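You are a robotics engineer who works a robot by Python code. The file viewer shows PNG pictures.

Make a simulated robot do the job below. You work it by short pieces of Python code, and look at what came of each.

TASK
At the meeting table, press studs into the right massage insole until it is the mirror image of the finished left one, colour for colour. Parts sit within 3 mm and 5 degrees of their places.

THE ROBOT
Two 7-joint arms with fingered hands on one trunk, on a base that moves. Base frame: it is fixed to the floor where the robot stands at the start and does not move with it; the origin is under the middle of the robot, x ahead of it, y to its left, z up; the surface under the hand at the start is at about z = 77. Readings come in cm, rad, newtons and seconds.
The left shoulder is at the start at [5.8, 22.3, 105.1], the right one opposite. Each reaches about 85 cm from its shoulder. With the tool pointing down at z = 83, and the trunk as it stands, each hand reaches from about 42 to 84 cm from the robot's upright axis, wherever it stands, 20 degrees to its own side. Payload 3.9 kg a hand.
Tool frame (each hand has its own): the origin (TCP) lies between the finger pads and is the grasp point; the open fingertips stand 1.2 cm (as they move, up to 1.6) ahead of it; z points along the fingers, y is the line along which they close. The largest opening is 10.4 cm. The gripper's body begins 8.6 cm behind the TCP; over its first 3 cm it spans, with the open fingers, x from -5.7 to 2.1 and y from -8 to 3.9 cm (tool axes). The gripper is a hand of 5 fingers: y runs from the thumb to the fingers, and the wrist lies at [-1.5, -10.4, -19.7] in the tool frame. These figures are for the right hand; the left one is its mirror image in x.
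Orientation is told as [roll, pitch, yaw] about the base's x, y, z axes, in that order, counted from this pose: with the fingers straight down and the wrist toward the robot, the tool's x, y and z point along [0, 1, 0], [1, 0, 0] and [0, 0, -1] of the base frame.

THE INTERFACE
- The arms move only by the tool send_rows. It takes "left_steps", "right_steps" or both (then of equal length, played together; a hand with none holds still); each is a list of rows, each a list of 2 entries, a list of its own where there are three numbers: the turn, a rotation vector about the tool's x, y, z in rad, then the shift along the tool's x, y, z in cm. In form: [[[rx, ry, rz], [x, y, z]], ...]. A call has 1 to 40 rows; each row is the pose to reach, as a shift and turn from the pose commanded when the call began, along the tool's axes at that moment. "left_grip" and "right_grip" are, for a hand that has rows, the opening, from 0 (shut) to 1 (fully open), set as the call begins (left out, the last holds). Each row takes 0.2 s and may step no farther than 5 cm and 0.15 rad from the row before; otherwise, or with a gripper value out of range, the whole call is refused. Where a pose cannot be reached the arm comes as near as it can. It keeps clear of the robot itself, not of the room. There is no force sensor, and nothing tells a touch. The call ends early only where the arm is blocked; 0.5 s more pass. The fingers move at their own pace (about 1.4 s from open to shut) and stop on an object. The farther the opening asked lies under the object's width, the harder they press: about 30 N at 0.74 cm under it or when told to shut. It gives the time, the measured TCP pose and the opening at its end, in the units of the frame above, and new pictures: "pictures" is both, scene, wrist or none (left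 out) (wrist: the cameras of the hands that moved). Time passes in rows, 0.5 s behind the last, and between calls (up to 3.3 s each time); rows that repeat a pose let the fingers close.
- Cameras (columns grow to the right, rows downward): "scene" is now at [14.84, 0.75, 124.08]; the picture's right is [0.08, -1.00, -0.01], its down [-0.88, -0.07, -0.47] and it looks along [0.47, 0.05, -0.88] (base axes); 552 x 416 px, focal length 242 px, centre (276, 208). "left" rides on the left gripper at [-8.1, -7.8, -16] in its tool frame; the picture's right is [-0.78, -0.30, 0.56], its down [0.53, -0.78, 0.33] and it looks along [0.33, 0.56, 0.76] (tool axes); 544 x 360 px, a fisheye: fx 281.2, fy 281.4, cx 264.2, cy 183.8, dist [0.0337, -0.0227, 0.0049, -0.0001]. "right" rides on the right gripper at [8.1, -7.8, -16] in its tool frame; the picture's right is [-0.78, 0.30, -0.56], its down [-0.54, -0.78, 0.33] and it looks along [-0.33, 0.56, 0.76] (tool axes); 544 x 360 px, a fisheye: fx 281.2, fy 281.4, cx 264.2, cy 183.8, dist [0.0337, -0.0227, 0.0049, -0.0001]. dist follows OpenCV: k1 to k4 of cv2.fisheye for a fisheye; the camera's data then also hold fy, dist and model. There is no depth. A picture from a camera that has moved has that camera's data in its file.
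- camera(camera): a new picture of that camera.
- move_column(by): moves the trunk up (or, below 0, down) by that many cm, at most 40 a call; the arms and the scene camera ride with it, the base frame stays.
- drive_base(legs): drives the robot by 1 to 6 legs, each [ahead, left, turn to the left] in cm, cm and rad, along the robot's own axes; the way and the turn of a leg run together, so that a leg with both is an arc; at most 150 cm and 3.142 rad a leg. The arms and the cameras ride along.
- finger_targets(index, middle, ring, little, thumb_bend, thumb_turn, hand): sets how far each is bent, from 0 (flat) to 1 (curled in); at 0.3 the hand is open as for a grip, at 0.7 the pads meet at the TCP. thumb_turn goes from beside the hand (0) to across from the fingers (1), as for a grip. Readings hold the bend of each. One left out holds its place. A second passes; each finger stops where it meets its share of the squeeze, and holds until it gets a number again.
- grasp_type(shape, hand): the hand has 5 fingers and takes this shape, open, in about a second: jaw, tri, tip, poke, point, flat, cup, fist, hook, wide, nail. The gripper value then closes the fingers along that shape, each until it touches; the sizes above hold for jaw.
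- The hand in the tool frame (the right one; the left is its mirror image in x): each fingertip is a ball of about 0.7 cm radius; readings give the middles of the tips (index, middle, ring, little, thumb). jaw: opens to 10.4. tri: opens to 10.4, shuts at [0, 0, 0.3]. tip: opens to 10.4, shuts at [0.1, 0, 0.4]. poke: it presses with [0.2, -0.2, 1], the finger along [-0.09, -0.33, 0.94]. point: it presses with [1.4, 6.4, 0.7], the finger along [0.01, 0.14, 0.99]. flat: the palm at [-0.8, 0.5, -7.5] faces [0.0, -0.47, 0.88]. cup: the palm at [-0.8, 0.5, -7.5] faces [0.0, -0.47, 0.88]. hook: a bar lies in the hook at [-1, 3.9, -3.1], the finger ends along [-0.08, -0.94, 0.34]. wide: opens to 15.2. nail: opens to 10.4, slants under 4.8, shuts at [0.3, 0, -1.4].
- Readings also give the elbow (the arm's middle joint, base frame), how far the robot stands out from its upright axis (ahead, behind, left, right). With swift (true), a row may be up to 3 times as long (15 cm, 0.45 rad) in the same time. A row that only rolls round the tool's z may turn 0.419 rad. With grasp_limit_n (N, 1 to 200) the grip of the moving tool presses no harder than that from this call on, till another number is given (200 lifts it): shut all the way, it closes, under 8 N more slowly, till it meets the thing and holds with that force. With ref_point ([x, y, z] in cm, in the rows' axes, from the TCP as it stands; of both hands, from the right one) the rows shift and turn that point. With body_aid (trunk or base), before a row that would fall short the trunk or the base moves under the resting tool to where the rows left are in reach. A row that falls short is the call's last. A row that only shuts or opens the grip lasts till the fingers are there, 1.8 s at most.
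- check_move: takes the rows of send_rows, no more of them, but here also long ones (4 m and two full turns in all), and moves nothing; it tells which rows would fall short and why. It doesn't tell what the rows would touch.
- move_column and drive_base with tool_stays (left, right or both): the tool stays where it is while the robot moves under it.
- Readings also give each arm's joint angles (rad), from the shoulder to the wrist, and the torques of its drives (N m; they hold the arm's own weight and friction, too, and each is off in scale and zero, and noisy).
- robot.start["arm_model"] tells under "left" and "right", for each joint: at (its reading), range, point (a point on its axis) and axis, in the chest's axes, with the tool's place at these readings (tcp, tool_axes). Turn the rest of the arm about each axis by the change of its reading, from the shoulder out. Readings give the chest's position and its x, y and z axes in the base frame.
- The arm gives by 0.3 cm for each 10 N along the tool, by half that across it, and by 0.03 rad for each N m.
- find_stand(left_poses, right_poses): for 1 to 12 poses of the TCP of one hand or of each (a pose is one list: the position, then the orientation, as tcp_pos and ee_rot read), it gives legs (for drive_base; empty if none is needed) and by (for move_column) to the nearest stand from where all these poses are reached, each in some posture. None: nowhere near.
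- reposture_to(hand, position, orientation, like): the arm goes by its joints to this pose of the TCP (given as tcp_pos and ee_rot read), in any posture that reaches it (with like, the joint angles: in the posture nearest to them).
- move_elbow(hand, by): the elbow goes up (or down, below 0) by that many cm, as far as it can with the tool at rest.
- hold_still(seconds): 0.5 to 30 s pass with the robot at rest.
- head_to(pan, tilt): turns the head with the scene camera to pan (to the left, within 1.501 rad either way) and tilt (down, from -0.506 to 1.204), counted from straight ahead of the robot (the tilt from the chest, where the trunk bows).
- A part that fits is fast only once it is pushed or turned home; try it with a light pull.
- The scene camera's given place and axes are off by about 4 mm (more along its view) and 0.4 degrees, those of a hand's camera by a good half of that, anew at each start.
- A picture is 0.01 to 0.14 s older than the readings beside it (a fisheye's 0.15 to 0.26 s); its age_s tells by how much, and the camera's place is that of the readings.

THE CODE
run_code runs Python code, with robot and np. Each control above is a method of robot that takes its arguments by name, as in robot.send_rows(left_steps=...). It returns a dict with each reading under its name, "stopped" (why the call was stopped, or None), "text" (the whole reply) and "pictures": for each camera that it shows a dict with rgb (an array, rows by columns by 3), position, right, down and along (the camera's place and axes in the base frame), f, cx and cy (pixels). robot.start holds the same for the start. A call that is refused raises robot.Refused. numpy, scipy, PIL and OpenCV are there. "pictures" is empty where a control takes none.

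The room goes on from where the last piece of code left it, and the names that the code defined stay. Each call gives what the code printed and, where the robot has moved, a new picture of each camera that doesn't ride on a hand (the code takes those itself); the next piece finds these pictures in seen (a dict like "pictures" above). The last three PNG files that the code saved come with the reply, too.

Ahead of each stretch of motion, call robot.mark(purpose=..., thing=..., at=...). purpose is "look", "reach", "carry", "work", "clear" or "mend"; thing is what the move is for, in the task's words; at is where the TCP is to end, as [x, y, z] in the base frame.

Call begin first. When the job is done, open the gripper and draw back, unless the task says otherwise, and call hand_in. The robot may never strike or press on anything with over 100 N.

Request:
begin()

```text
The code runs in /workdir/runs/start0.
time_s: 0.0
left_tcp_pos: [40.04, 26.01, 109.52]
left_ee_rot: [-0.003, 0.001, 0.001]
left_gripper_width: 10.38
left_shape: jaw
left_bend: [0.3, 0.3, 0.3, 0.3, 0.3, 0.97]
left_fingertips: [[-0.68, 5.8, 0.3], [1.14, 5.98, 0.4], [2.83, 5.95, 0.01], [4.26, 5.69, -1.89], [-0.09, -5.97, 0.19]]
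left_joint angles: [1.888, 1.014, -0.775, 2.126, 1.536, -2.011, 1.002]
left_joint torques: [10.81, -1.17, 4.37, -1.82, -0.44, 0.37, -0.05]
left_elbow: [23.89, 49.27, 109.24]
right_tcp_pos: [58.18, -11.84, 108.95]
right_ee_rot: [0.001, 0.001, 0.001]
right_gripper_width: 10.34
right_shape: jaw
right_bend: [0.3, 0.3, 0.3, 0.3, 0.3, 0.97]
right_fingertips: [[0.59, 5.83, 0.35], [-1.07, 5.83, 0.42], [-2.82, 5.89, 0.0], [-4.3, 5.62, -1.91], [-0.04, -5.86, 0.12]]
right_joint angles: [1.958, 0.468, -1.114, 1.496, -1.976, 1.778, -2.244]
right_joint torques: [18.46, -1.26, 5.08, -0.68, -0.54, -0.53, 0.11]
right_elbow: [34.89, -35.63, 112.52]
trunk travel left (down, up): [-17.5, 21.6]
robot x, y, heading: [0.1, 0.19, -0.007]
stands out: [65.8, 42.3, 57.3, 43.2]
chest position: [2.03, 0.05, 105.58]
chest axes: [[0.9857, -0.0001, -0.1685], [0.0, 1.0, -0.0008], [0.1685, 0.0008, 0.9857]]
head pan, tilt: [0.086, 0.915]
at 0 s; pictures: scene
```

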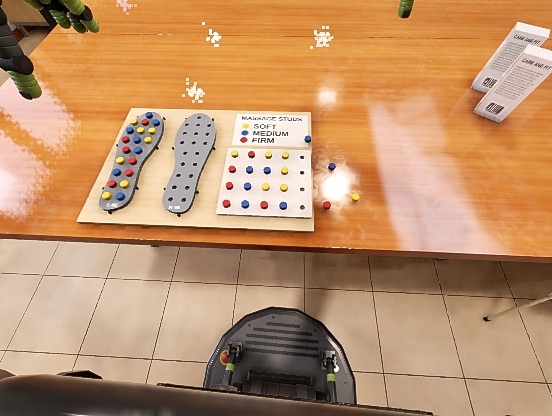

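```python
from PIL import Image
import cv2, json
print(robot.start.keys())
s=robot.start['pictures']['scene']
print({k:v for k,v in s.items() if k!='rgb'})
def save(img,name,box=None,sc=1):
    im=Image.fromarray(img)
    if box: im=im.crop(box)
    im=im.resize((int(im.width*sc),int(im.height*sc)),Image.BICUBIC)
    im.save(name)
save(s['rgb'],'a.png',(70,95,370,240),5)
L=robot.camera(camera='left'); R=robot.camera(camera='right')
print(L['text'])
save(L['pictures']['left']['rgb'],'l.png',None,2)
save(R['pictures']['right']['rgb'],'r.png',None,2)
print(robot.start['arm_model'])
```

```text
dict_keys(['stopped', 'text', 'time_s', 'left_tcp_pos', 'left_ee_rot', 'left_gripper_width', 'left_shape', 'left_bend', 'left_fingertips', 'left_joint angles', 'left_joint torques', 'left_elbow', 'right_tcp_pos', 'right_ee_rot', 'right_gripper_width', 'right_shape', 'right_bend', 'right_fingertips', 'right_joint angles', 'right_joint torques', 'right_elbow', 'trunk travel left (down, up)', 'robot x, y, heading', 'stands out', 'chest position', 'chest axes', 'head pan, tilt', 'pictures', 'arm_model'])
{'position': array([ 14.84,   0.75, 124.08]), 'right': array([ 0.0847, -0.9963, -0.0137]), 'down': array([-0.8809, -0.0685, -0.4684]), 'along': array([ 0.4657,  0.0517, -0.8834]), 'f': 242.2, 'cx': 276.0, 'cy': 208.0, 'age_s': 0.048}
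taken
{'left': {'at': [1.8888, 1.01421, -0.77475, 2.12651, 1.53641, -2.01132, 1.00217], 'range': [[-1.15192, 2.96706], [-0.40143, 2.56563], [-2.56563, 2.56563], [0.03491, 2.51327], [-2.86234, 2.86234], [-2.00713, 2.00713], [-3.00197, 3.00197]], 'point': [[3.78, 15.27, 0.05], [3.78, 22.22, 0.05], [8.71, 30.56, 1.69], [20.88, 49.29, 7.25], [22.32, 42.97, 14.7], [22.81, 27.29, 28.0], [26.81, 27.29, 24.23]], 'axis': [[0.0001, -1.0, -0.0008], [-0.3145, -0.0008, 0.9492], [-0.5013, -0.849, -0.1668], [0.796, -0.377, -0.4735], [-0.0237, 0.7624, -0.6467], [-0.5771, -0.5386, -0.6138], [-0.7283, -0.0006, 0.6853]], 'slides': [False, False, False, False, False, False, False], 'tcp': [36.44, 25.8, 10.33], 'tool_axes': [[-0.0005, 1.0, 0.0003], [0.9856, 0.0005, 0.1692], [0.1692, 0.0004, -0.9856]]}, 'right': {'at': [1.95861, 0.46705, -1.11404, 1.4954, -1.97536, 1.77867, -2.2438], 'range': [[-1.15192, 2.96706], [-0.40143, 2.56563], [-2.56563, 2.56563], [0.03491, 2.51327], [-2.86234, 2.86234], [-2.00713, 2.00713], [-3.00197, 3.00197]], 'point': [[3.78, -15.44, 0.02], [3.79, -22.39, 0.02], [11.9, -26.82, 3.35], [31.26, -35.54, 12.25], [35.46, -29.16, 18.51], [40.97, -13.44, 30.56], [44.97, -13.43, 26.79]], 'axis': [[0.0001, -1.0, -0.0008], [0.3801, 0.0008, -0.925], [0.826, -0.4504, 0.339], [-0.5247, -0.3945, 0.7544], [0.2676, 0.7648, 0.5861], [-0.5363, 0.6236, -0.5688], [0.7281, 0.0008, -0.6855]], 'slides': [False, False, False, False, False, False, False], 'tcp': [54.59, -11.92, 12.89], 'tool_axes': [[-0.0004, 1.0, 0.0008], [0.9856, 0.0003, 0.1689], [0.1689, 0.0008, -0.9856]]}}
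at 0 s; pictures: a.png, l.png, r.png
```

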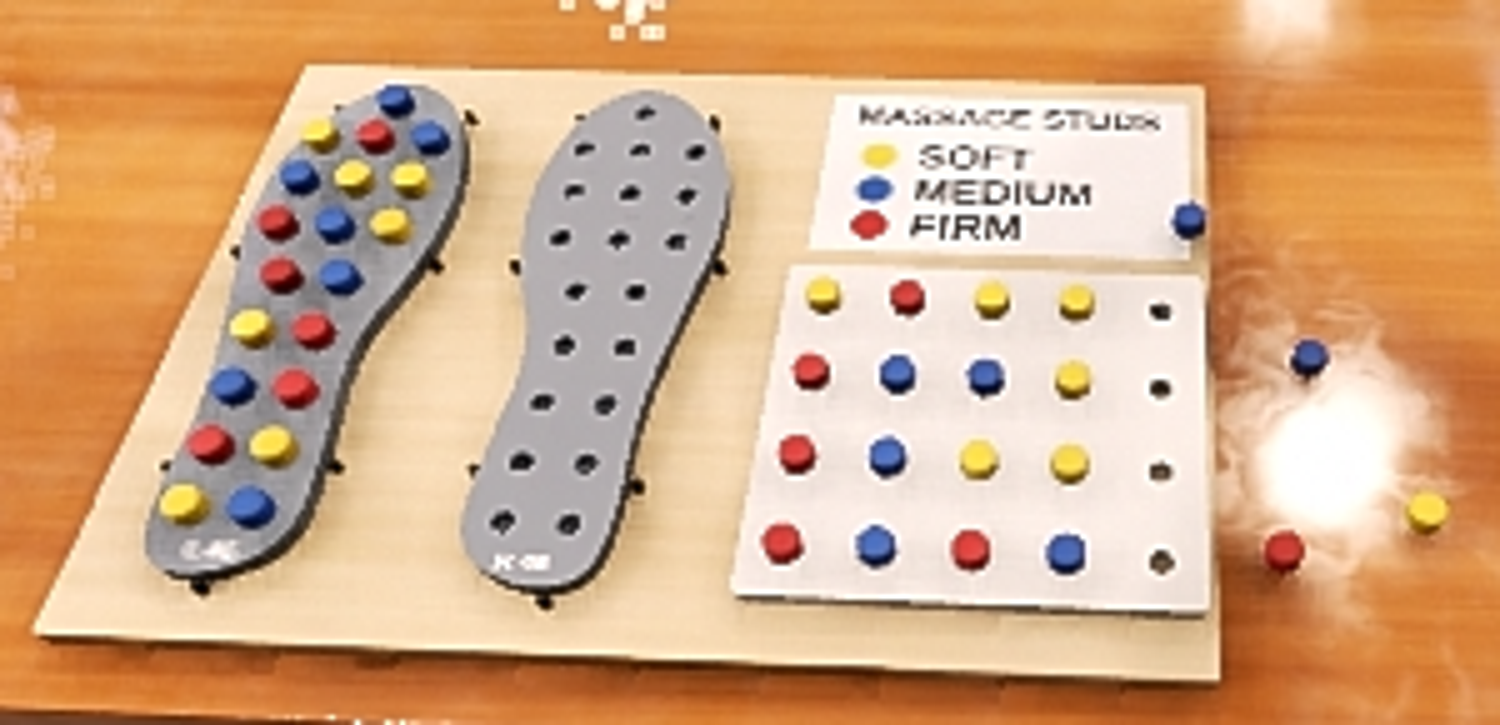

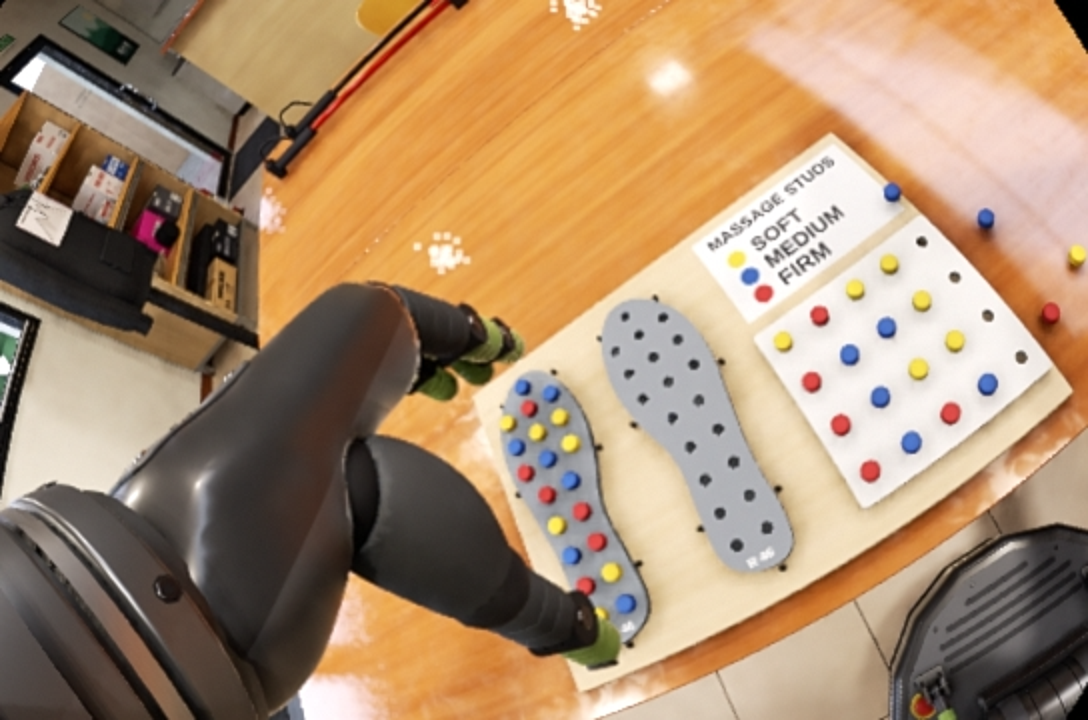

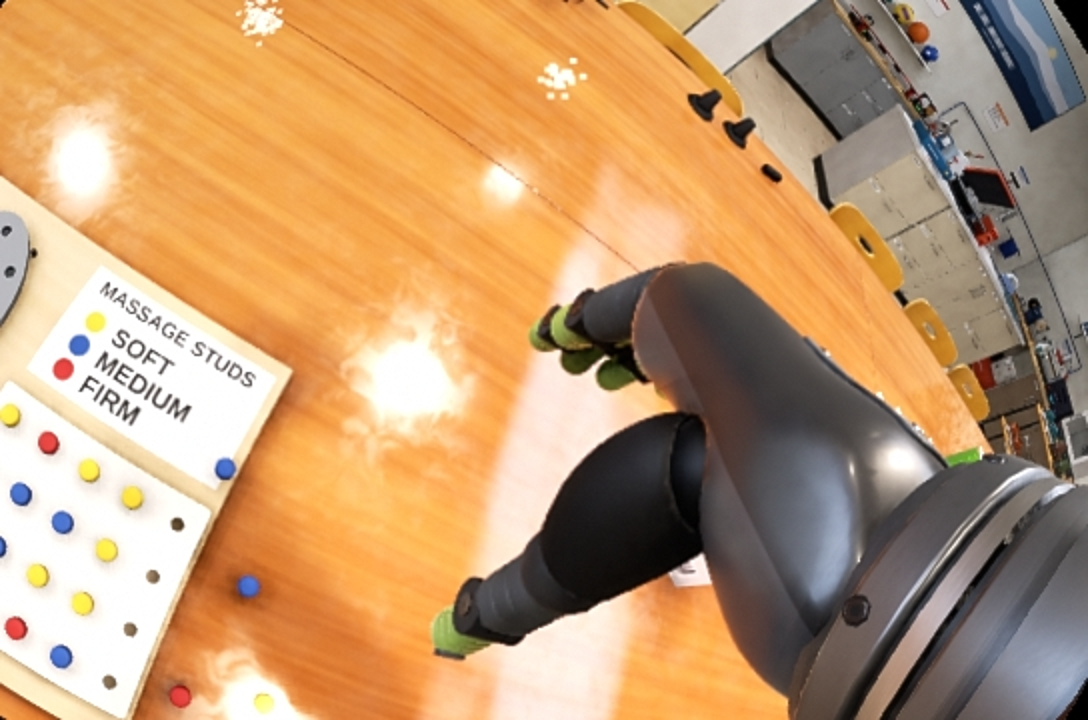

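```python
S0=robot.start['pictures']['scene']; L0=L['pictures']['left']; R0=R['pictures']['right']
for c in (L0,R0): print({k:v for k,v in c.items() if k!='rgb'})
print(L.keys())
def proj(c,P):
    P=np.atleast_2d(np.array(P,float))-c['position']
    x=P@c['right'];y=P@c['down'];z=P@c['along']
    if 'dist' in c and c.get('dist') is not None:
        r=np.hypot(x,y);th=np.arctan2(r,z);k=c['dist']
        td=th*(1+k[0]*th**2+k[1]*th**4+k[2]*th**6+k[3]*th**8)
        s=td/np.maximum(r,1e-9)
        return np.stack([c['f']*x*s+c['cx'],c['fy']*y*s+c['cy']],-1)
    return np.stack([c['f']*x/z+c['cx'],c['f']*y/z+c['cy']],-1)
def ray(c,uv):
    uv=np.atleast_2d(np.array(uv,float))
    if 'dist' in c and c.get('dist') is not None:
        a=(uv[:,0]-c['cx'])/c['f'];b=(uv[:,1]-c['cy'])/c['fy'];td=np.hypot(a,b);k=c['dist'];th=td.copy()
        for i in range(20):
            f=th*(1+k[0]*th**2+k[1]*th**4+k[2]*th**6+k[3]*th**8)-td
            th-=f/(1+3*k[0]*th**2+5*k[1]*th**4+7*k[2]*th**6+9*k[3]*th**8)
        s=np.sin(th)/np.maximum(td,1e-9)
        d=np.stack([a*s,b*s,np.cos(th)],-1)
    else:
        d=np.stack([(uv[:,0]-c['cx'])/c['f'],(uv[:,1]-c['cy'])/c['f'],np.ones(len(uv))],-1)
    d=d@np.array([c['right'],c['down'],c['along']])
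    return d/np.linalg.norm(d,axis=1,keepdims=True)
def onz(c,uv,z):
    d=ray(c,uv);return c['position']+d*((z-c['position'][2])/d[:,2])[:,None]
def tri(obs):
    A=np.zeros((3,3));b=np.zeros(3)
    for c,uv in obs:
        d=ray(c,uv)[0];M=np.eye(3)-np.outer(d,d);A+=M;b+=M@c['position']
    P=np.linalg.solve(A,b)
    return P,[np.round(proj(c,P)[0]-uv,1) for c,uv in obs]
save(S0['rgb'],'a.png',(285,125,375,225),10)
save(L0['rgb'],'l.png',(360,60,544,270),5)
save(R0['rgb'],'r.png',(0,170,170,360),5)
```

```text
{'position': array([ 32.19,  18.  , 125.52]), 'right': array([-0.2965, -0.7762, -0.5564]), 'down': array([-0.7779,  0.5342, -0.3308]), 'along': array([ 0.5541,  0.3347, -0.7622]), 'f': 281.2, 'cx': 264.2, 'cy': 183.8, 'fy': 281.4, 'dist': array([ 0.0337, -0.0227,  0.0049, -0.0001]), 'model': 'fisheye', 'age_s': 0.22}
{'position': array([ 50.48,  -3.75, 124.98]), 'right': array([ 0.2964, -0.7757,  0.5572]), 'down': array([-0.7777, -0.5347, -0.3305]), 'along': array([ 0.5543, -0.3354, -0.7617]), 'f': 281.2, 'cx': 264.2, 'cy': 183.8, 'fy': 281.4, 'dist': array([ 0.0337, -0.0227,  0.0049, -0.0001]), 'model': 'fisheye', 'age_s': 0.19}
dict_keys(['stopped', 'text', 'taken', 'pictures'])
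at 0 s; pictures: a.png, l.png, r.png
```

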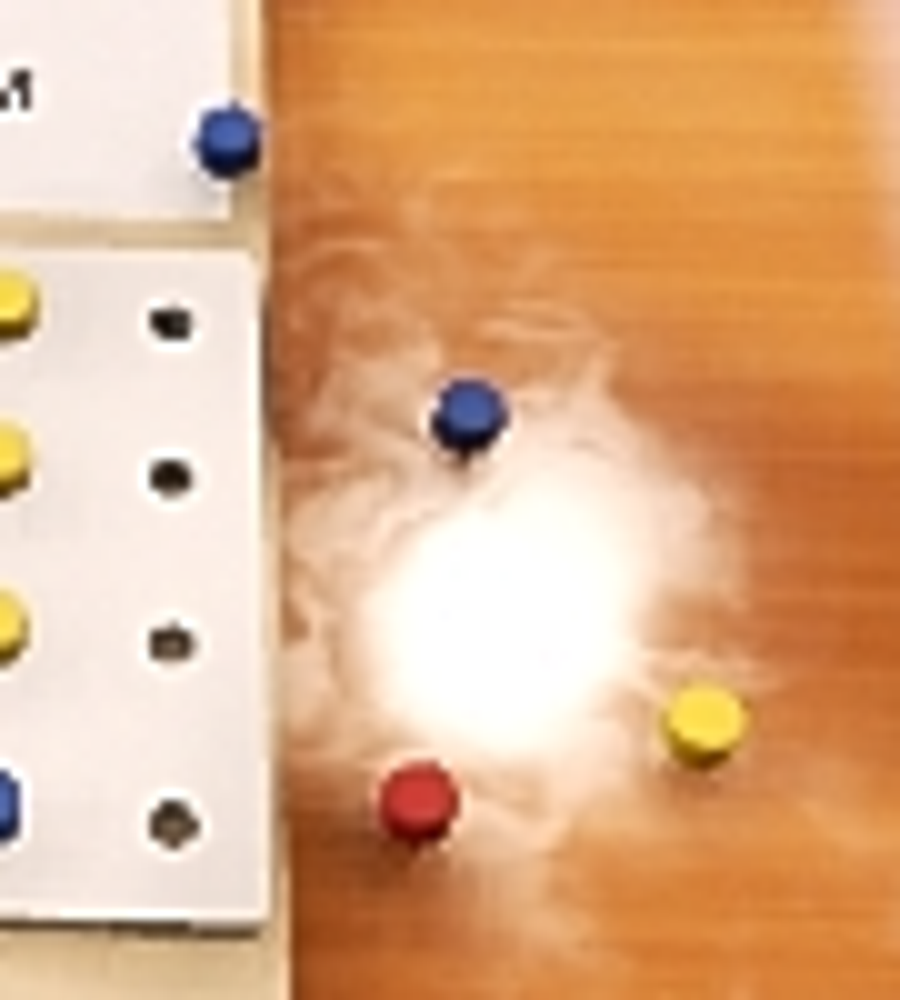

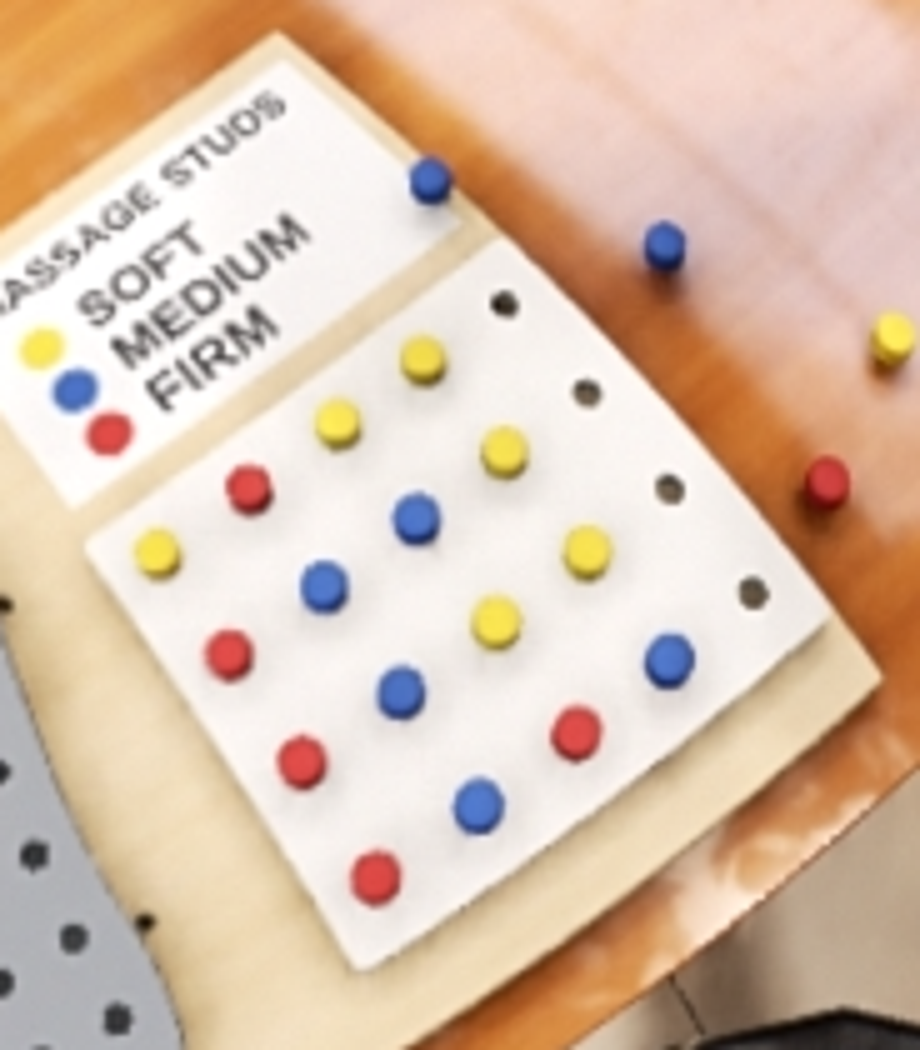

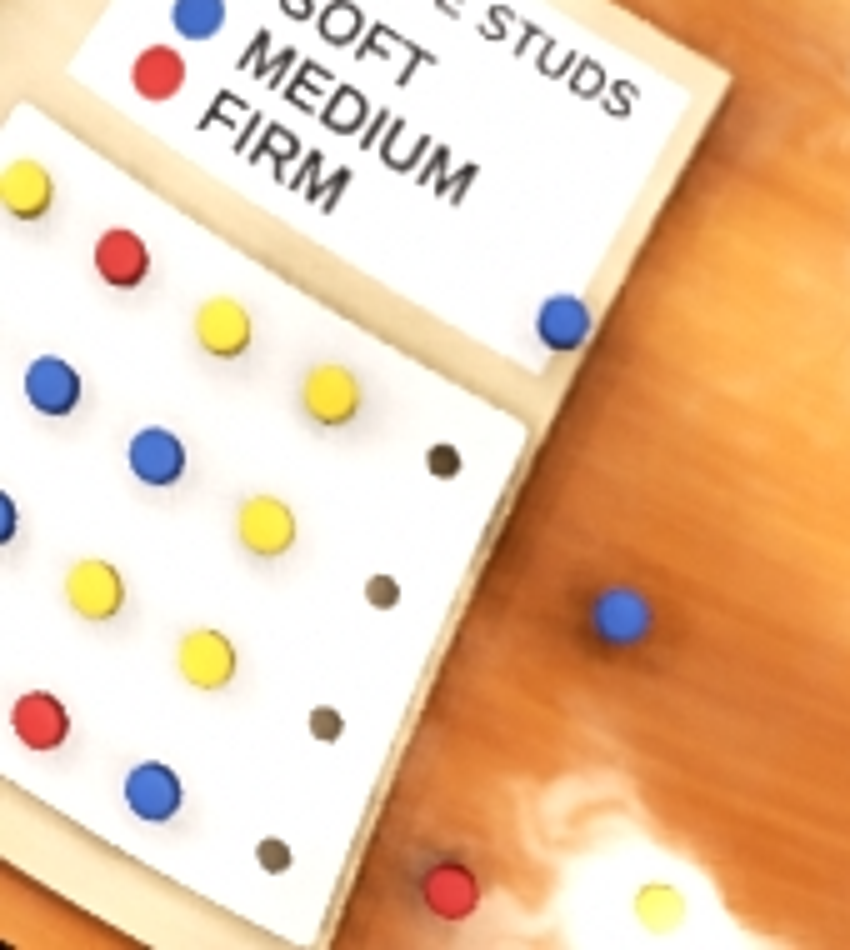

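```python
from scipy import ndimage as ndi
from scipy.optimize import least_squares
from scipy.spatial.transform import Rotation as Rot
def colmask(img,col):
    h=cv2.cvtColor(img,cv2.COLOR_RGB2HSV).astype(int);H,S,V=h[...,0],h[...,1],h[...,2]
    if col=='R': return ((H<5)|(H>170))&(S>110)&(V>60)
    if col=='B': return (H>100)&(H<125)&(S>90)&(V>40)
    if col=='Y': return (H>22)&(H<35)&(S>110)&(V>110)
    if col=='K': return (V<95)
def blobs(img,col,amin=8,amax=400,up=4):
    big=cv2.resize(img,None,fx=up,fy=up,interpolation=cv2.INTER_CUBIC)
    m=colmask(big,col);m=ndi.binary_opening(m,iterations=2);m=ndi.binary_fill_holes(m) if col!='K' else m
    lab,n=ndi.label(m);out=[]
    for i,sl in enumerate(ndi.find_objects(lab)):
        yy,xx=np.nonzero(lab[sl]==i+1);a=len(yy)/up/up
        if amin<a<amax: out.append(((xx.mean()+sl[1].start+.5)/up,(yy.mean()+sl[0].start+.5)/up,a))
    return np.array(out).reshape(-1,3)
det={}
for nm,c in (('S',S0),('L',L0),('R',R0)):
    for col in 'RBYK':
        b=blobs(c['rgb'],col,amin=4 if col=='K' else 15,amax=60 if col=='K' else 200)
        P=onz(c,b[:,:2],78.5) if len(b) else np.zeros((0,3))
        k=(P[:,0]>30)&(P[:,0]<70)&(P[:,1]>-22)&(P[:,1]<42)
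        det[nm,col]=(b[k],P[k])
for col in 'RBYK':
    b,P=det['S',col]
    for i in range(len(b)):
        obs=[(S0,b[i,:2])];nn='S'
        for nm,c in (('L',L0),('R',R0)):
            b2,P2=det[nm,col]
            if len(b2)==0: continue
            d=np.linalg.norm(P2-P[i],axis=1);j=d.argmin()
            if d[j]<1.6: obs.append((c,b2[j,:2]));nn+=nm
        if len(obs)>1:
            Q,e=tri(obs);print(col,nn,np.round(b[i],1),np.round(Q,2),e)
        else: print(col,nn,np.round(b[i],1),np.round(P[i],2))
```

```text
([-0.2,  0.2]), array([ 0.5, -0.2]), array([-0. , -0.6])]
R SL [125.8 149.5  31.6] [52.02 41.47 78.85] [array([ 0.1, -0.1]), array([-0. ,  0.1])]
R SLR [251.5 154.3  31.7] [53.21 10.68 78.21] [array([-0.2,  0.3]), array([ 0.6, -0.4]), array([-0.1, -0.7])]
R SL [132.8 161.1  43.4] [48.93 38.77 78.47] [array([ 0., -0.]), array([-0.,  0.])]
R SL [232.3 169.   33. ] [48.55 14.64 78.13] [array([-0.3,  0.2]), array([ 0.1, -0.5])]
R SL [129.2 172.8  50.7] [45.61 38.49 78.32] [array([ 0., -0.]), array([-0., -0.])]
R SL [112.2 183.7  48.5] [42.17 41.03 78.58] [array([ 0., -0.]), array([-0.,  0.])]
R SL [229.5 185.7  38.8] [43.97 14.49 78.03] [array([-0.2,  0.1]), array([ 0.1, -0.3])]
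R SL [226.5 203.7  46.6] [39.37 14.34 77.91] [array([-0.1,  0.1]), array([ 0. , -0.2])]
R SLR [264.2 205.   45.4] [39.54  6.11 78.14] [array([-0.3,  0.1]), array([ 0.7, -0.2]), array([-0.1, -0.7])]
R SLR [326.7 205.5  40.8] [41.31 -7.55 76.66] [array([-0.5,  0.1]), array([ 0.6, -0.2]), array([ 0.2, -0.5])]
B SL [149.1 114.8  23.6] [64.57 40.06 78.53] [array([-0.1,  0.1]), array([ 0. , -0.2])]
B SL [156.  122.4  31.1] [61.93 37.27 78.51] [array([-0.1,  0.1]), array([ 0.1, -0.2])]
B SLR [244.9 132.9  20.4] [61.43 13.68 76.87] [array([-0.2,  0.2]), array([ 0.5, -0.3]), array([-0. , -0.6])]
B SLR [307.7 138.8  22.6] [59.53 -2.78 77.86] [array([-0.4,  0.3]), array([ 0.6, -0.4]), array([ 0. , -0.6])]
B SL [137.  139.8  39.4] [55.69 40.26 78.38] [array([-0.1,  0. ]), array([ 0. , -0.1])]
B SL [138.1 150.3  40.8] [52.33 38.74 78.4 ] [array([-0.,  0.]), array([ 0. , -0.1])]
B SLR [331.9 166.3  21.7] [52.12 -8.91 76.76] [array([-0.5,  0.3]), array([ 0.6, -0.5]), array([ 0.1, -0.5])]
B SLR [249.5 169.6  30.5] [48.6  10.52 78.24] [array([-0.2,  0.3]), array([ 0.6, -0.4]), array([-0.2, -0.7])]
B SLR [267.1 170.1  28.1] [48.75  6.43 78.25] [array([-0.3,  0.3]), array([ 0.7, -0.5]), array([-0.1, -0.7])]
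B SL [116.5 172.   42.3] [45.45 41.36 78.54] [array([ 0.1, -0. ]), array([-0. ,  0.1])]
B SLR [247.5 186.1  32.8] [44.22 10.24 77.7 ] [array([0.7, 0.8]), array([ 0.5, -0.8]), array([-1.5, -1.6])]
B SL [120.2 196.4  56.8] [39.16 38.03 78.4 ] [array([ 0.1, -0.1]), array([-0. ,  0.1])]
B SL [245.2 204.1  37. ] [39.5  10.24 78.06] [array([-0.2,  0.2]), array([ 0.1, -0.4])]
B SLR [283.2 205.6  38. ] [39.67  2.02 78.2 ] [array([-0.4,  0.2]), array([ 0.7, -0.3]), array([-0. , -0.6])]
Y SLR [245.9 126.3  20. ] [63.92 13.77 76.83] [array([-0.2,  0.1]), array([ 0.5, -0.1]), array([ 0. , -0.6])]
Y SL [152.3 130.3  24. ] [58.85 37.19 78.71] [array([-0.2,  0.1]), array([ 0.1, -0.3])]
Y SL [140.7 130.   20.8] [58.69 40.14 78.78] [array([-0.1,  0. ]), array([ 0. , -0.1])]
Y SL [147.9 139.5  25. ] [55.43 37.   79.03] [array([-0.1,  0. ]), array([ 0. , -0.1])]
Y SLR [234.5 153.2  21.8] [53.04 14.75 78.42] [array([-0. ,  0.4]), array([ 0.6, -0.4]), array([-0.4, -0.9])]
Y SLR [268.3 154.2  24.1] [53.32  6.59 78.37] [array([-0.3,  0.5]), array([ 0.6, -0.8]), array([-0.3, -0.8])]
Y SLR [285.3 154.8  24.2] [53.48  2.52 78.35] [array([-0.4,  0.4]), array([ 0.7, -0.7]), array([-0.1, -0.8])]
Y SL [120.2 160.   22.2] [48.71 41.52 78.92] [array([ 0.1, -0.1]), array([-0.1,  0.1])]
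Y SLR [284.6 170.1  24.9] [48.88  2.36 78.37] [array([-0.4,  0.5]), array([ 0.6, -0.8]), array([-0.3, -0.7])]
Y SL [124.3 183.8  33.8] [42.18 37.94 78.93] [array([ 0.2, -0.1]), array([-0.1,  0.2])]
Y SLR [265.6 186.5  33.7] [44.14  6.27 78.26] [array([-0.2,  0.4]), array([ 0.7, -0.6]), array([-0.3, -0.8])]
Y SLR [283.8 187.2  31.9] [44.29  2.19 78.27] [array([-0.3,  0.4]), array([ 0.6, -0.6]), array([-0.2, -0.7])]
Y SL [106.4 195.5  35.6] [37.82 39.31 80.73] [array([-0.8,  0.3]), array([ 0.4, -0.8])]
Y SLR [355.4 196.9  29.1] [ 43.9  -13.82  76.88] [array([-1.1,  0.1]), array([-0. , -0.2]), array([1.1, 0.8])]
K SL [150.  117.   15.8] [64.07 39.78 78.24] [array([-0.2,  0.1]), array([ 0.1, -0.3])]
K SLR [199.  117.7   4.5] [65.17 26.6  77.8 ] [array([0.1, 0.2]), array([ 0.5, -0.1]), array([-0.2, -0.8])]
K SL [157.1 124.6  15.3] [61.47 37.07 78.13] [array([-0.4,  0.2]), array([ 0.2, -0.5])]
K SL [146.  124.4  12.2] [61.31 39.92 78.23] [array([-0.1,  0. ]), array([ 0. , -0.1])]
K SL [186.7 124.8   4.6] [62.35 29.26 77.86] [array([ 0., -0.]), array([-0.,  0.])]
K SL [198.  125.    4.9] [62.45 26.27 77.82] [array([-0.2,  0.1]), array([ 0.1, -0.3])]
K SLR [209.2 125.5   6.2] [62.49 23.24 77.79] [array([-0.1,  0.2]), array([ 0.4, -0.1]), array([-0.1, -0.6])]
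K S [162.9 129.5   5.7] [59.57 34.63 78.5 ]
K S [141.4 133.4   7.8] [57.83 39.78 78.5 ]
K SL [184.7 133.2   4.8] [59.26 28.99 77.9 ] [array([-0.1,  0.1]), array([ 0. , -0.2])]
K SL [196.1 133.6   6.5] [59.37 26.05 77.82] [array([-0.1,  0.1]), array([ 0. , -0.3])]
K S [152.  133.7   6.2] [57.92 36.99 78.5 ]
K SL [207.4 134.2   6.2] [59.64 23.16 77.57] [array([-0.,  0.]), array([ 0. , -0.1])]
K SL [138.  141.9  16.4] [55.   39.77 78.38] [array([-0.2,  0.1]), array([ 0.1, -0.3])]
K SL [308.2 141.1  12.8] [59.22 -2.97 77.31] [array([-0.4,  0.5]), array([ 0.1, -0.9])]
K SL [182.1 142.6   7.1] [56.15 28.89 77.76] [array([-0.1,  0. ]), array([ 0. , -0.1])]
K SL [193.8 142.9   7.1] [56.3  25.92 77.7 ] [array([-0.1,  0.1]), array([ 0. , -0.2])]
K SL [205.3 143.4   7.6] [56.36 22.97 77.71] [array([-0.1,  0.1]), array([ 0. , -0.2])]
K SL [210.7 151.9  30.5] [54.95 21.04 76.89] [array([ 1.5, -1.5]), array([-0.4,  2.8])]
K S [127.7 152.   17.2] [51.54 41.02 78.5 ]
K SL [139.4 152.4  15.6] [51.72 38.36 78.28] [array([-0.5,  0.2]), array([ 0.2, -0.7])]
K SL [185.2 153.3   7.2] [52.79 27.17 77.78] [array([ 0., -0.]), array([-0.,  0.])]
K SL [197.2 153.5   7.3] [52.93 24.18 77.78] [array([-0.,  0.]), array([ 0. , -0.1])]
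K S [252.3 156.9   5.6] [52.28 10.29 78.5 ]
K SLR [302.1 157.4   7.2] [53.75 -1.63 77.51] [array([-0.3,  0.2]), array([ 0.5, -0.3]), array([ 0. , -0.5])]
K S [133.9 163.6  10.6] [48.18 38.21 78.5 ]
K S [203.  167.5  13.4] [48.28 21.45 78.5 ]
K S [121.8 163.6   6.7] [47.96 41.11 78.5 ]
K SL [182.9 164.1   9.4] [49.46 26.86 77.75] [array([-0., -0.]), array([ 0., -0.])]
K SL [195.  164.5   8.6] [49.54 23.89 77.79] [array([-0.,  0.]), array([ 0. , -0.1])]
K SL [331.4 168.7  14.8] [52.08 -8.9  75.67] [array([-0.8,  0.9]), array([ 0.2, -1.5])]
K S [232.9 171.7   7.2] [47.6 14.2 78.5]
K S [249.8 172.3  10.9] [47.73 10.26 78.5 ]
K SL [118.3 174.1  18.1] [45.04 40.75 78.41] [array([ 0.5, -0.2]), array([-0.2,  0.5])]
K S [267.5 172.7  11. ] [47.9   6.15 78.5 ]
K SL [302.  172.7   7.1] [49.3  -1.84 77.46] [array([ 0., -0.]), array([-0.,  0.])]
K S [199.4 176.    6.8] [45.83 21.71 78.5 ]
K SL [178.5 175.4   9.2] [46.06 26.99 77.81] [array([-0.1,  0. ]), array([ 0. , -0.1])]
K SL [191.1 176.    9.8] [46.2  24.05 77.7 ] [array([-0.1,  0. ]), array([ 0. , -0.1])]
K S [129.4 175.9   5.9] [44.63 37.98 78.5 ]
K S [113.8 186.2  14.8] [41.58 40.46 78.5 ]
K SL [174.4 187.3  10.8] [42.82 27.1  77.69] [array([-0.1,  0. ]), array([ 0. , -0.1])]
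K SL [187.2 187.7  10.5] [42.94 24.14 77.67] [array([-0.1,  0.1]), array([ 0.1, -0.2])]
K S [125.1 187.7   4.2] [41.38 37.75 78.5 ]
K S [247.9 188.9  10.6] [43.18 10.06 78.5 ]
K S [230.  188.6   5.8] [42.96 14.06 78.5 ]
K SL [196.3 192.7  12.5] [42.17 21.9  77.14] [array([ 0.3, -0.3]), array([-0.1,  0.5])]
K S [121.5 199.1  15.7] [38.45 37.43 78.5 ]
K SL [170.6 199.2  11.9] [39.58 26.96 77.85] [array([-0.,  0.]), array([ 0. , -0.1])]
K SL [183.8 199.9  11.6] [39.7  24.04 77.74] [array([-0.1,  0. ]), array([ 0. , -0.1])]
K SL [183.8 211.   43. ] [36.56 23.81 77.73] [array([-2.8,  1.6]), array([ 1.6, -3.8])]
K S [245.8 207.    9.9] [38.6   9.89 78.5 ]
K SL [302.  206.5   4.6] [40.03 -2.11 77.79] [array([-0.1,  0.1]), array([ 0. , -0.2])]
K S [283.5 208.5  10. ] [38.87  1.81 78.5 ]
K S [149.1 226.5   4.6] [32.54 29.17 78.5 ]
K S [187.4 227.3  15.4] [32.98 21.19 78.5 ]
K S [205.3 228.2  28.2] [33.08 17.47 78.5 ]
K S [236.  229.3  33.3] [33.33 11.13 78.5 ]
K S [256.8 230.1   4.2] [33.49  6.89 78.5 ]
K S [281.6 231.1   7.7] [33.67  1.83 78.5 ]
K S [301.2 232.1  13.9] [33.77 -2.12 78.5 ]
at 0 s; pictures: none, as the robot has not moved
```

```python
R0T=np.array([[0,1,0],[1,0,0],[0,0,-1]],float).T   # columns = tool axes
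def Rof(rpy): return Rot.from_euler('xyz',rpy).as_matrix()@R0T
pts=[[39.6,27,78.5],[65.2,26.6,78.5],[62.4,29.3,78.5],[39.4,14.3,78.3],[39.7,2,78.3],[53.4,2.5,78.3],[41.3,-7.6,77],[43.9,-13.8,77],[52,-9,77],[59.5,-2.8,78]]
for hand in ('left','right'):
  for yaw in (-0.8,-0.4,0,0.4,0.8):
    try:
        r=robot.find_stand(**{hand+'_poses':[p+[0,0,yaw] for p in pts]})
        print(hand,yaw,r['text'])
    except Exception as e: print(hand,yaw,e)
```

```text
left -0.8 legs: [[0.0, 7.5, 0.0]]
by: -10.0
left -0.4 legs: []
by: 0.0
left 0 legs: []
by: 0.0
left 0.4 legs: []
by: 0.0
left 0.8 legs: [[0.0, -7.5, 0.0]]
by: 0.0
right -0.8 legs: [[7.5, 30.0, 0.0], [0.0, 0.0, 0.262]]
by: 10.0
right -0.4 legs: [[0.0, 37.5, 0.0]]
by: 0.0
right 0 legs: [[0.0, 30.0, 0.0]]
by: 0.0
right 0.4 legs: [[0.0, 30.0, 0.0]]
by: 0.0
right 0.8 legs: [[0.0, 22.5, 0.0]]
by: -10.0
at 0 s; pictures: scene
```

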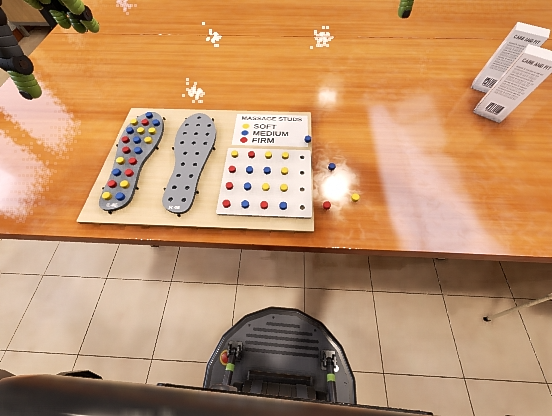

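```python
AM=robot.start['arm_model']['left']
CH=np.array(robot.start['chest position']);CA=np.array(robot.start['chest axes']).T
def fk(q,AM=AM,CH=CH,CA=CA):
    Rm=np.eye(3);t=np.zeros(3);pts=[]
    for i in range(7):
        p=np.array(AM['point'][i]);a=np.array(AM['axis'][i]);a=a/np.linalg.norm(a)
        pts.append(CH+CA@(Rm@p+t))
        Ri=Rot.from_rotvec(a*(q[i]-AM['at'][i])).as_matrix()
        t=t+Rm@(p-Ri@p);Rm=Rm@Ri
    return CH+CA@(Rm@np.array(AM['tcp'])+t),CA@Rm@np.array(AM['tool_axes']).T,pts
print(fk(AM['at'])[:2])
rng=np.array(AM['range'])
def ik(p,Rm,q0):
    def f(q):
        P,Q,_=fk(q)
        return np.r_[(P-p),20*Rot.from_matrix(Q@Rm.T).as_rotvec(),0.05*((q-rng.mean(1))/(rng[:,1]-rng[:,0])*2)**3]
    r=least_squares(f,np.clip(q0,rng[:,0]+1e-3,rng[:,1]-1e-3),bounds=(rng[:,0],rng[:,1]))
    return r.x,np.linalg.norm(r.fun[:6])
for yaw in (-0.6,-0.3,0,0.3):
    print('yaw',yaw)
    for p in pts:
        q,e=ik(np.array(p),Rof([0,0,yaw]),np.array(AM['at']))
        print(p,np.round(q,2),round(e,2),round(np.min(np.minimum(q-rng[:,0],rng[:,1]-q)),2),np.round(fk(q)[2][3]))
```

```text
(array([ 39.689513,  25.85462 , 109.601501]), array([[-4.42300000e-04,  1.00001612e+00,  7.06840000e-04],
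       [ 1.00000029e+00,  5.36800000e-04, -4.05400000e-04],
       [-4.20040000e-04,  7.06440000e-04, -1.00001644e+00]]))
yaw -0.6
[39.6, 27, 78.5] [ 0.72  1.45 -0.77  2.3   1.19 -0.86  0.28] 0.0 0.21 [ 10.  55. 101.]
[65.2, 26.6, 78.5] [ 1.31  0.76 -1.04  1.26  1.35 -1.05 -0.24] 0.0 0.96 [29. 44. 96.]
[62.4, 29.3, 78.5] [ 1.27  0.88 -1.03  1.37  1.39 -1.04 -0.23] 0.0 0.97 [26. 46. 96.]
[39.4, 14.3, 78.3] [ 1.2   1.06 -1.26  2.4   0.84 -1.15  0.76] 0.0 0.12 [21. 50. 96.]
[39.7, 2, 78.3] [ 1.46  0.61 -1.55  2.28  0.73 -1.31  1.12] 0.0 0.24 [33. 39. 97.]
[53.4, 2.5, 78.3] [ 1.41  0.54 -1.37  1.8   0.9  -1.14  0.69] 0.0 0.72 [33. 37. 96.]
[41.3, -7.6, 77] [ 1.49  0.29 -1.61  2.03  0.71 -1.32  1.22] 0.0 0.49 [37. 30. 97.]
[43.9, -13.8, 77] [ 1.49  0.1  -1.59  1.78  0.74 -1.29  1.16] 0.0 0.5 [38. 24. 97.]
[52, -9, 77] [ 1.44  0.22 -1.47  1.63  0.81 -1.18  0.87] 0.0 0.62 [37. 28. 96.]
[59.5, -2.8, 78] [ 1.43  0.31 -1.35  1.45  0.94 -1.09  0.57] 0.0 0.71 [36. 30. 96.]
yaw -0.3
[39.6, 27, 78.5] [ 0.82  1.43 -0.89  2.39  0.89 -1.    0.77] 0.0 0.12 [ 10.  54. 101.]
[65.2, 26.6, 78.5] [ 1.33  0.79 -1.13  1.38  1.12 -1.03  0.25] 0.0 0.98 [28. 44. 96.]
[62.4, 29.3, 78.5] [ 1.29  0.91 -1.11  1.49  1.14 -1.02  0.25] 0.0 0.99 [26. 47. 96.]
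[39.4, 14.3, 78.3] [ 1.33  0.99 -1.43  2.45  0.68 -1.35  1.19] 0.0 0.07 [24. 49. 97.]
[39.7, 2, 78.3] [ 1.61  0.5  -1.72  2.29  0.7  -1.46  1.57] 0.0 0.23 [ 35.  36. 101.]
[53.4, 2.5, 78.3] [ 1.49  0.49 -1.49  1.83  0.78 -1.27  1.11] 0.0 0.68 [35. 36. 98.]
[41.3, -7.6, 77] [ 1.61  0.18 -1.74  2.01  0.73 -1.46  1.62] 0.0 0.5 [ 38.  26. 101.]
[43.9, -13.8, 77] [ 1.58  0.01 -1.68  1.76  0.74 -1.44  1.53] 0.0 0.41 [38. 21. 99.]
[52, -9, 77] [ 1.52  0.16 -1.57  1.63  0.74 -1.32  1.26] 0.0 0.56 [38. 25. 98.]
[59.5, -2.8, 78] [ 1.49  0.27 -1.45  1.48  0.8  -1.21  0.98] 0.0 0.67 [37. 29. 97.]
yaw 0
[39.6, 27, 78.5] [ 1.03  1.36 -1.11  2.45  0.71 -1.24  1.18] 0.0 0.06 [ 13.  54. 100.]
[65.2, 26.6, 78.5] [ 1.38  0.78 -1.22  1.45  0.91 -1.11  0.7 ] 0.0 0.9 [29. 44. 97.]
[62.4, 29.3, 78.5] [ 1.34  0.9  -1.21  1.57  0.93 -1.1   0.71] 0.0 0.9 [26. 47. 97.]
[39.4, 14.3, 78.3] [ 1.53  0.87 -1.66  2.46  0.65 -1.55  1.62] 0.0 0.06 [ 28.  46. 100.]
[39.7, 2, 78.3] [ 1.77  0.35 -1.86  2.25  0.81 -1.58  1.98] 0.0 0.26 [ 37.  32. 105.]
[53.4, 2.5, 78.3] [ 1.61  0.41 -1.64  1.81  0.78 -1.41  1.5 ] 0.0 0.6 [ 36.  33. 101.]
[41.3, -7.6, 77] [ 1.73  0.06 -1.83  1.95  0.86 -1.57  1.98] 0.0 0.43 [ 39.  22. 104.]
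[43.9, -13.8, 77] [ 1.66 -0.1  -1.76  1.68  0.84 -1.57  1.85] 0.0 0.31 [ 38.  17. 102.]
[52, -9, 77] [ 1.6   0.07 -1.67  1.58  0.78 -1.46  1.6 ] 0.0 0.47 [ 38.  22. 100.]
[59.5, -2.8, 78] [ 1.56  0.2  -1.56  1.45  0.78 -1.35  1.34] 0.0 0.6 [38. 27. 99.]
yaw 0.3
[39.6, 27, 78.5] [ 1.29  1.26 -1.38  2.47  0.65 -1.5   1.55] 0.0 0.04 [ 17.  53. 100.]
[65.2, 26.6, 78.5] [ 1.46  0.74 -1.35  1.46  0.8  -1.25  1.09] 0.0 0.76 [30. 43. 98.]
[62.4, 29.3, 78.5] [ 1.43  0.86 -1.34  1.59  0.81 -1.25  1.1 ] 0.0 0.76 [28. 46. 99.]
[39.4, 14.3, 78.3] [ 1.74  0.71 -1.87  2.42  0.77 -1.68  2.06] 0.0 0.09 [ 32.  42. 104.]
[39.7, 2, 78.3] [ 1.89  0.21 -1.95  2.18  1.01 -1.64  2.33] 0.0 0.34 [ 38.  27. 109.]
[53.4, 2.5, 78.3] [ 1.72  0.3  -1.77  1.75  0.88 -1.52  1.84] 0.0 0.48 [ 38.  30. 104.]
[41.3, -7.6, 77] [ 1.8  -0.06 -1.89  1.85  1.03 -1.65  2.27] 0.0 0.34 [ 38.  18. 106.]
[43.9, -13.8, 77] [ 1.71 -0.2  -1.81  1.56  0.99 -1.67  2.11] 0.0 0.2 [ 37.  14. 104.]
[52, -9, 77] [ 1.67 -0.04 -1.76  1.48  0.9  -1.57  1.89] 0.0 0.36 [ 38.  19. 102.]
[59.5, -2.8, 78] [ 1.64  0.1  -1.66  1.37  0.84 -1.48  1.65] 0.0 0.5 [ 38.  24. 102.]
at 0 s; pictures: none, as the robot has not moved
```

```python
def crop(c,P,half=12,sc=16,interp=cv2.INTER_CUBIC):
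    uv=proj(c,P)[0];u,v=int(round(uv[0])),int(round(uv[1]))
    im=cv2.copyMakeBorder(c['rgb'],half,half,half,half,cv2.BORDER_CONSTANT)[v:v+2*half,u:u+2*half]
    return cv2.resize(im,None,fx=sc,fy=sc,interpolation=interp)
PP=[[41.3,-7.55,76.6],[52.1,-8.9,76.7],[59.5,-2.8,77.8],[53.2,10.7,78.2],[61.9,37.3,78.5]]
rows=[np.hstack([crop(c,p,10,14) for p in PP]) for c in (S0,L0)]
Image.fromarray(np.vstack(rows)).save('a.png')
save(L0['rgb'],'l.png',(190,130,330,350),5)
save(R0['rgb'],'r.png',(200,130,340,340),5)
```

```text
at 0 s; pictures: a.png, l.png, r.png
```

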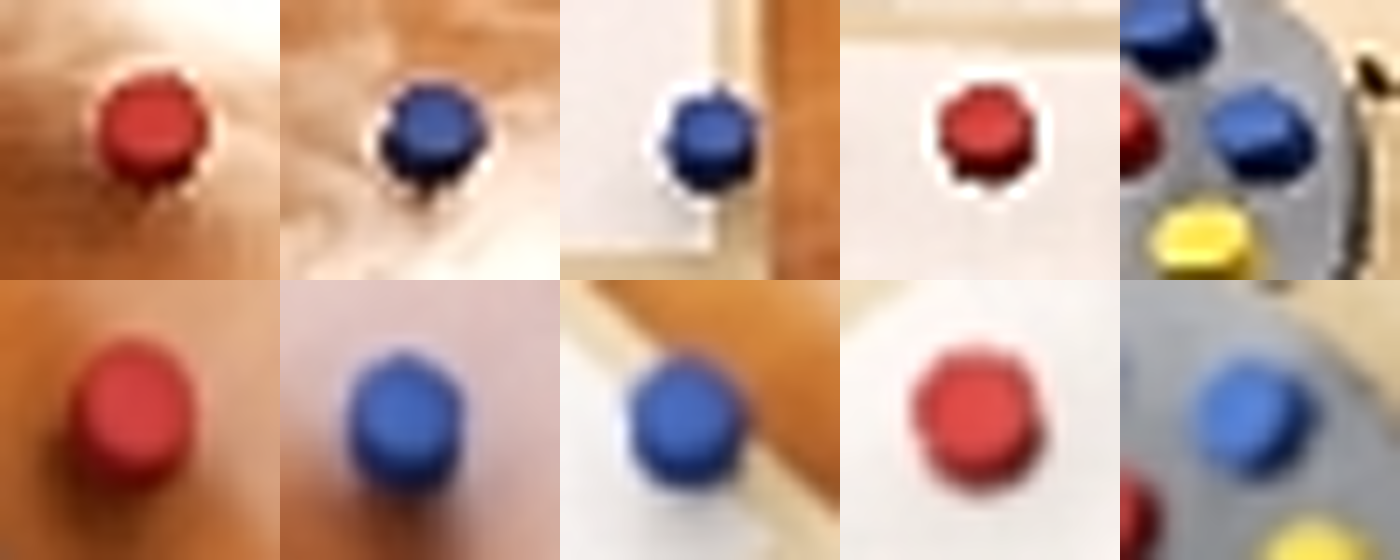

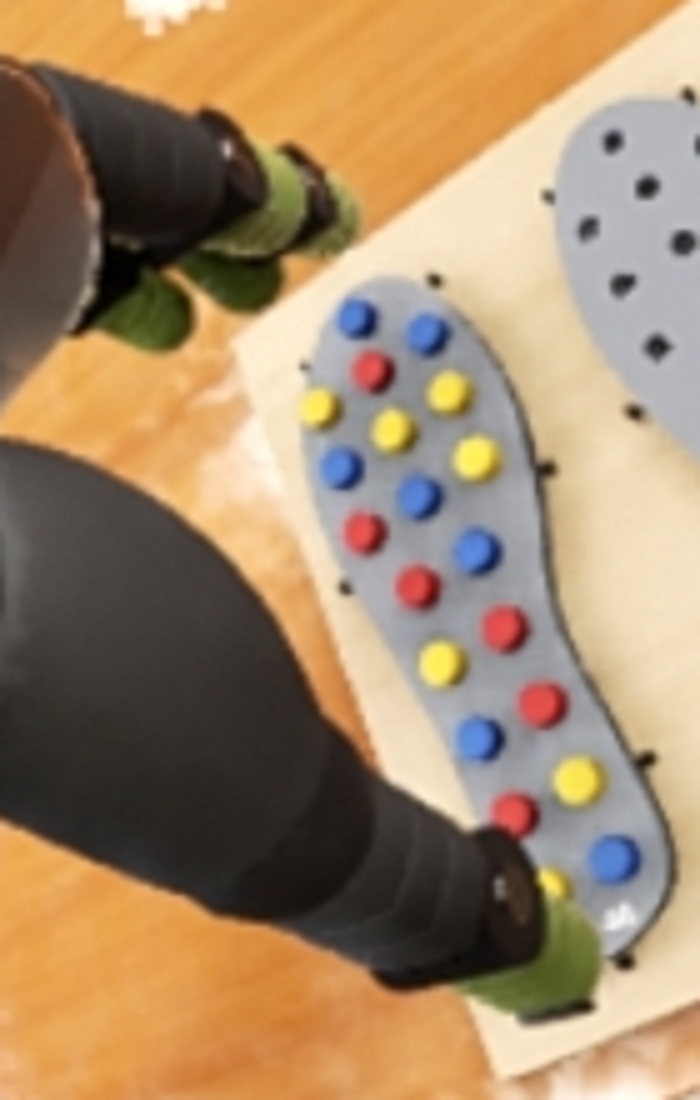

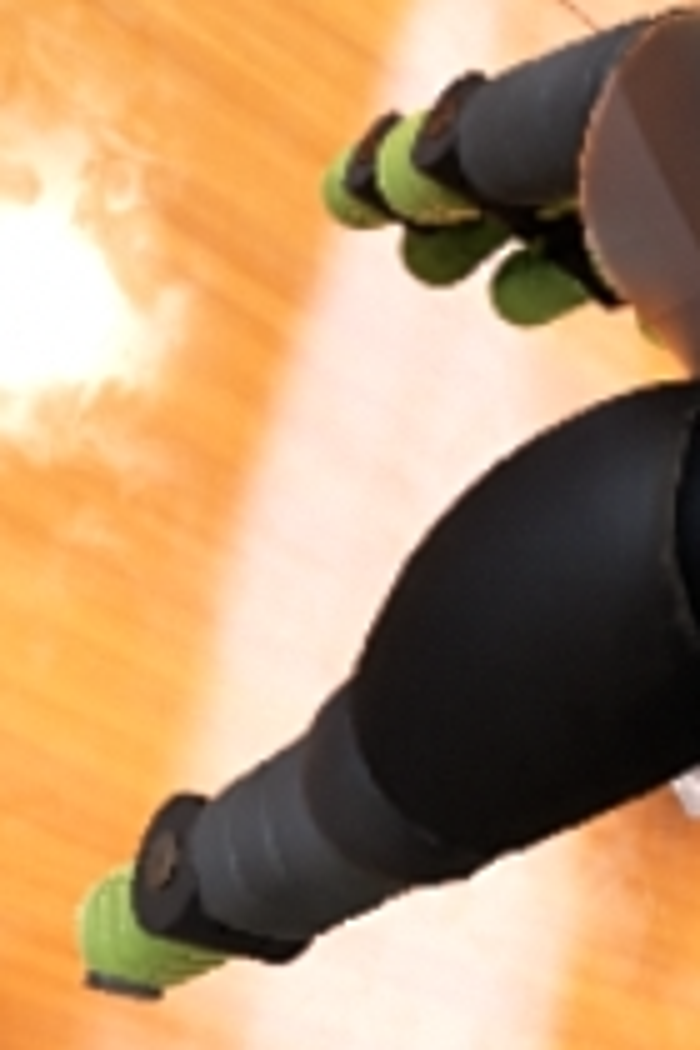

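```python
YAW=-0.68
st={'r':robot.start}
LOG=[]
def pose(r=None,h='left'):
    r=r or st['r'];return np.array(r[h+'_tcp_pos']),Rof(r[h+'_ee_rot'])
cmd={'p':pose()[0],'R':pose()[1]}
def path(P0,way,vmax=4.0,rad=2.0,nmin=2,ang=0.):
    # polyline with rounded corners, smooth speed profile
    W=[np.array(P0,float)]+[np.array(w,float) for w in way];pts=[W[0]]
    for i in range(1,len(W)-1):
        a,b,c=W[i-1],W[i],W[i+1];la,lc=np.linalg.norm(b-a),np.linalg.norm(c-b)
        ra,rc=min(rad,la*.5),min(rad*2,lc*.5)
        if la>lc: ra,rc=min(rad*2,la*.5),min(rad,lc*.5)
        A=b+(a-b)/max(la,1e-9)*ra;C=b+(c-b)/max(lc,1e-9)*rc
        for t in np.linspace(0,1,12): pts.append((1-t)**2*A+2*t*(1-t)*b+t*t*C)
    pts.append(W[-1]);pts=np.array(pts);s=np.r_[0,np.cumsum(np.linalg.norm(np.diff(pts,axis=0),axis=1))]
    n=int(max(nmin,np.ceil(s[-1]*1.57/vmax),np.ceil(ang*1.57/0.13)))
    u=(1-np.cos(np.pi*np.arange(1,n+1)/n))/2
    return np.stack([np.interp(u*s[-1],s,pts[:,k]) for k in range(3)],1),u
def rows_for(Ps,u,Rt):
    rv=Rot.from_matrix(cmd['R'].T@Rt).as_rotvec()
    return [[(rv*ui).tolist(),(cmd['R'].T@(p-cmd['p'])).tolist()] for p,ui in zip(Ps,u)]
def send(Ps,u,Rt,grip=None,pictures='wrist',**kw):
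    rows=rows_for(Ps,u,Rt)
    if grip is not None: kw['left_grip']=float(grip)
    r=robot.send_rows(left_steps=rows,pictures=pictures,**kw)
    st['r']=r;cmd['p']=np.array(Ps[-1],float);cmd['R']=Rt
    if r['stopped']: print('STOPPED',r['stopped'])
    LOG.append((cmd['p'].copy(),r))
    return r
def go(way,Rt=None,grip=None,vmax=4.0,rad=2.0,nmin=2,**kw):
    Rt=cmd['R'] if Rt is None else Rt
    ang=np.linalg.norm(Rot.from_matrix(cmd['R'].T@Rt).as_rotvec())
    Ps,u=path(cmd['p'],way,vmax,rad,nmin,ang)
    return send(Ps,u,Rt,grip,**kw)
def show(r=None):
    r=r or st['r']
    print('t',r['time_s'],'cmd',np.round(cmd['p'],2),'pos',r['left_tcp_pos'],'rot',r['left_ee_rot'],'w',r['left_gripper_width'],'tips',r['left_fingertips'][0],r['left_fingertips'][4],'chest',r['chest position'])
def cam(n='left'): return robot.camera(camera=n)['pictures'][n]
RT=Rof([0,0,YAW])
chk=[[48.6,10.5,84],[48.6,10.5,78.5],[65.2,26.6,82],[65.2,26.6,78.5],[39.6,27,83],[39.6,27,78.5],[39.4,14.3,83],[39.4,14.3,78.3],[39.7,2,78.3],[43.9,-13.8,77],[59.5,-2.8,78]]
print(robot.check_move(left_steps=rows_for(np.array(chk),np.ones(len(chk)),RT))['text'])
robot.mark(purpose='reach',thing='blue stud',at=[48.6,10.5,84])
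r=go([[48.6,10.5,84]],RT,vmax=4.5,pictures='none')
print(r['text'])
C1=cam();save(C1['rgb'],'l.png',None,2.5)
```

```text
every row is in reach
left fingertips at the last pose, as now bent (base frame): [[63.4, -7.0, 77.8], [64.5, -5.7, 77.7], [65.7, -4.4, 78.1], [66.4, -3.1, 80.0], [54.7, 0.9, 77.9]]
time_s: 3.4
left_tcp_pos: [48.39, 10.56, 84.14]
left_ee_rot: [0.004, 0.006, -0.683]
left_gripper_width: 10.38
left_shape: jaw
left_bend: [0.3, 0.3, 0.3, 0.3, 0.3, 0.97]
left_fingertips: [[-0.68, 5.8, 0.3], [1.14, 5.98, 0.4], [2.83, 5.95, 0.01], [4.26, 5.69, -1.89], [-0.09, -5.97, 0.19]]
left_joint angles: [1.401, 0.817, -1.185, 2.077, 1.107, -1.239, 0.532]
left_joint torques: [14.57, 1.99, 6.68, 1.64, -0.23, 0.58, 0.0]
left_elbow: [28.69, 45.04, 97.61]
right_tcp_pos: [58.21, -11.82, 109.1]
right_ee_rot: [-0.001, 0.003, 0.001]
right_gripper_width: 10.34
right_shape: jaw
right_bend: [0.3, 0.3, 0.3, 0.3, 0.3, 0.97]
right_fingertips: [[0.59, 5.83, 0.35], [-1.07, 5.83, 0.42], [-2.82, 5.89, 0.0], [-4.3, 5.62, -1.91], [-0.04, -5.86, 0.12]]
right_joint angles: [1.967, 0.466, -1.112, 1.492, -1.972, 1.784, -2.246]
right_joint torques: [18.63, -1.21, 5.27, -0.58, -0.54, -0.54, 0.15]
right_elbow: [34.89, -35.4, 112.18]
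left joints allow a turn about the tool's z of: [3.316, -2.443]
trunk travel left (down, up): [-17.5, 21.6]
robot x, y, heading: [0.1, 0.19, -0.007]
stands out: [65.9, 42.4, 52.2, 43.2]
chest position: [2.13, -0.04, 105.44]
chest axes: [[0.985, -0.0001, -0.1723], [0.0, 1.0, -0.0004], [0.1723, 0.0004, 0.985]]
head pan, tilt: [0.086, 0.915]
at 3 s; pictures: scene, l.png
```

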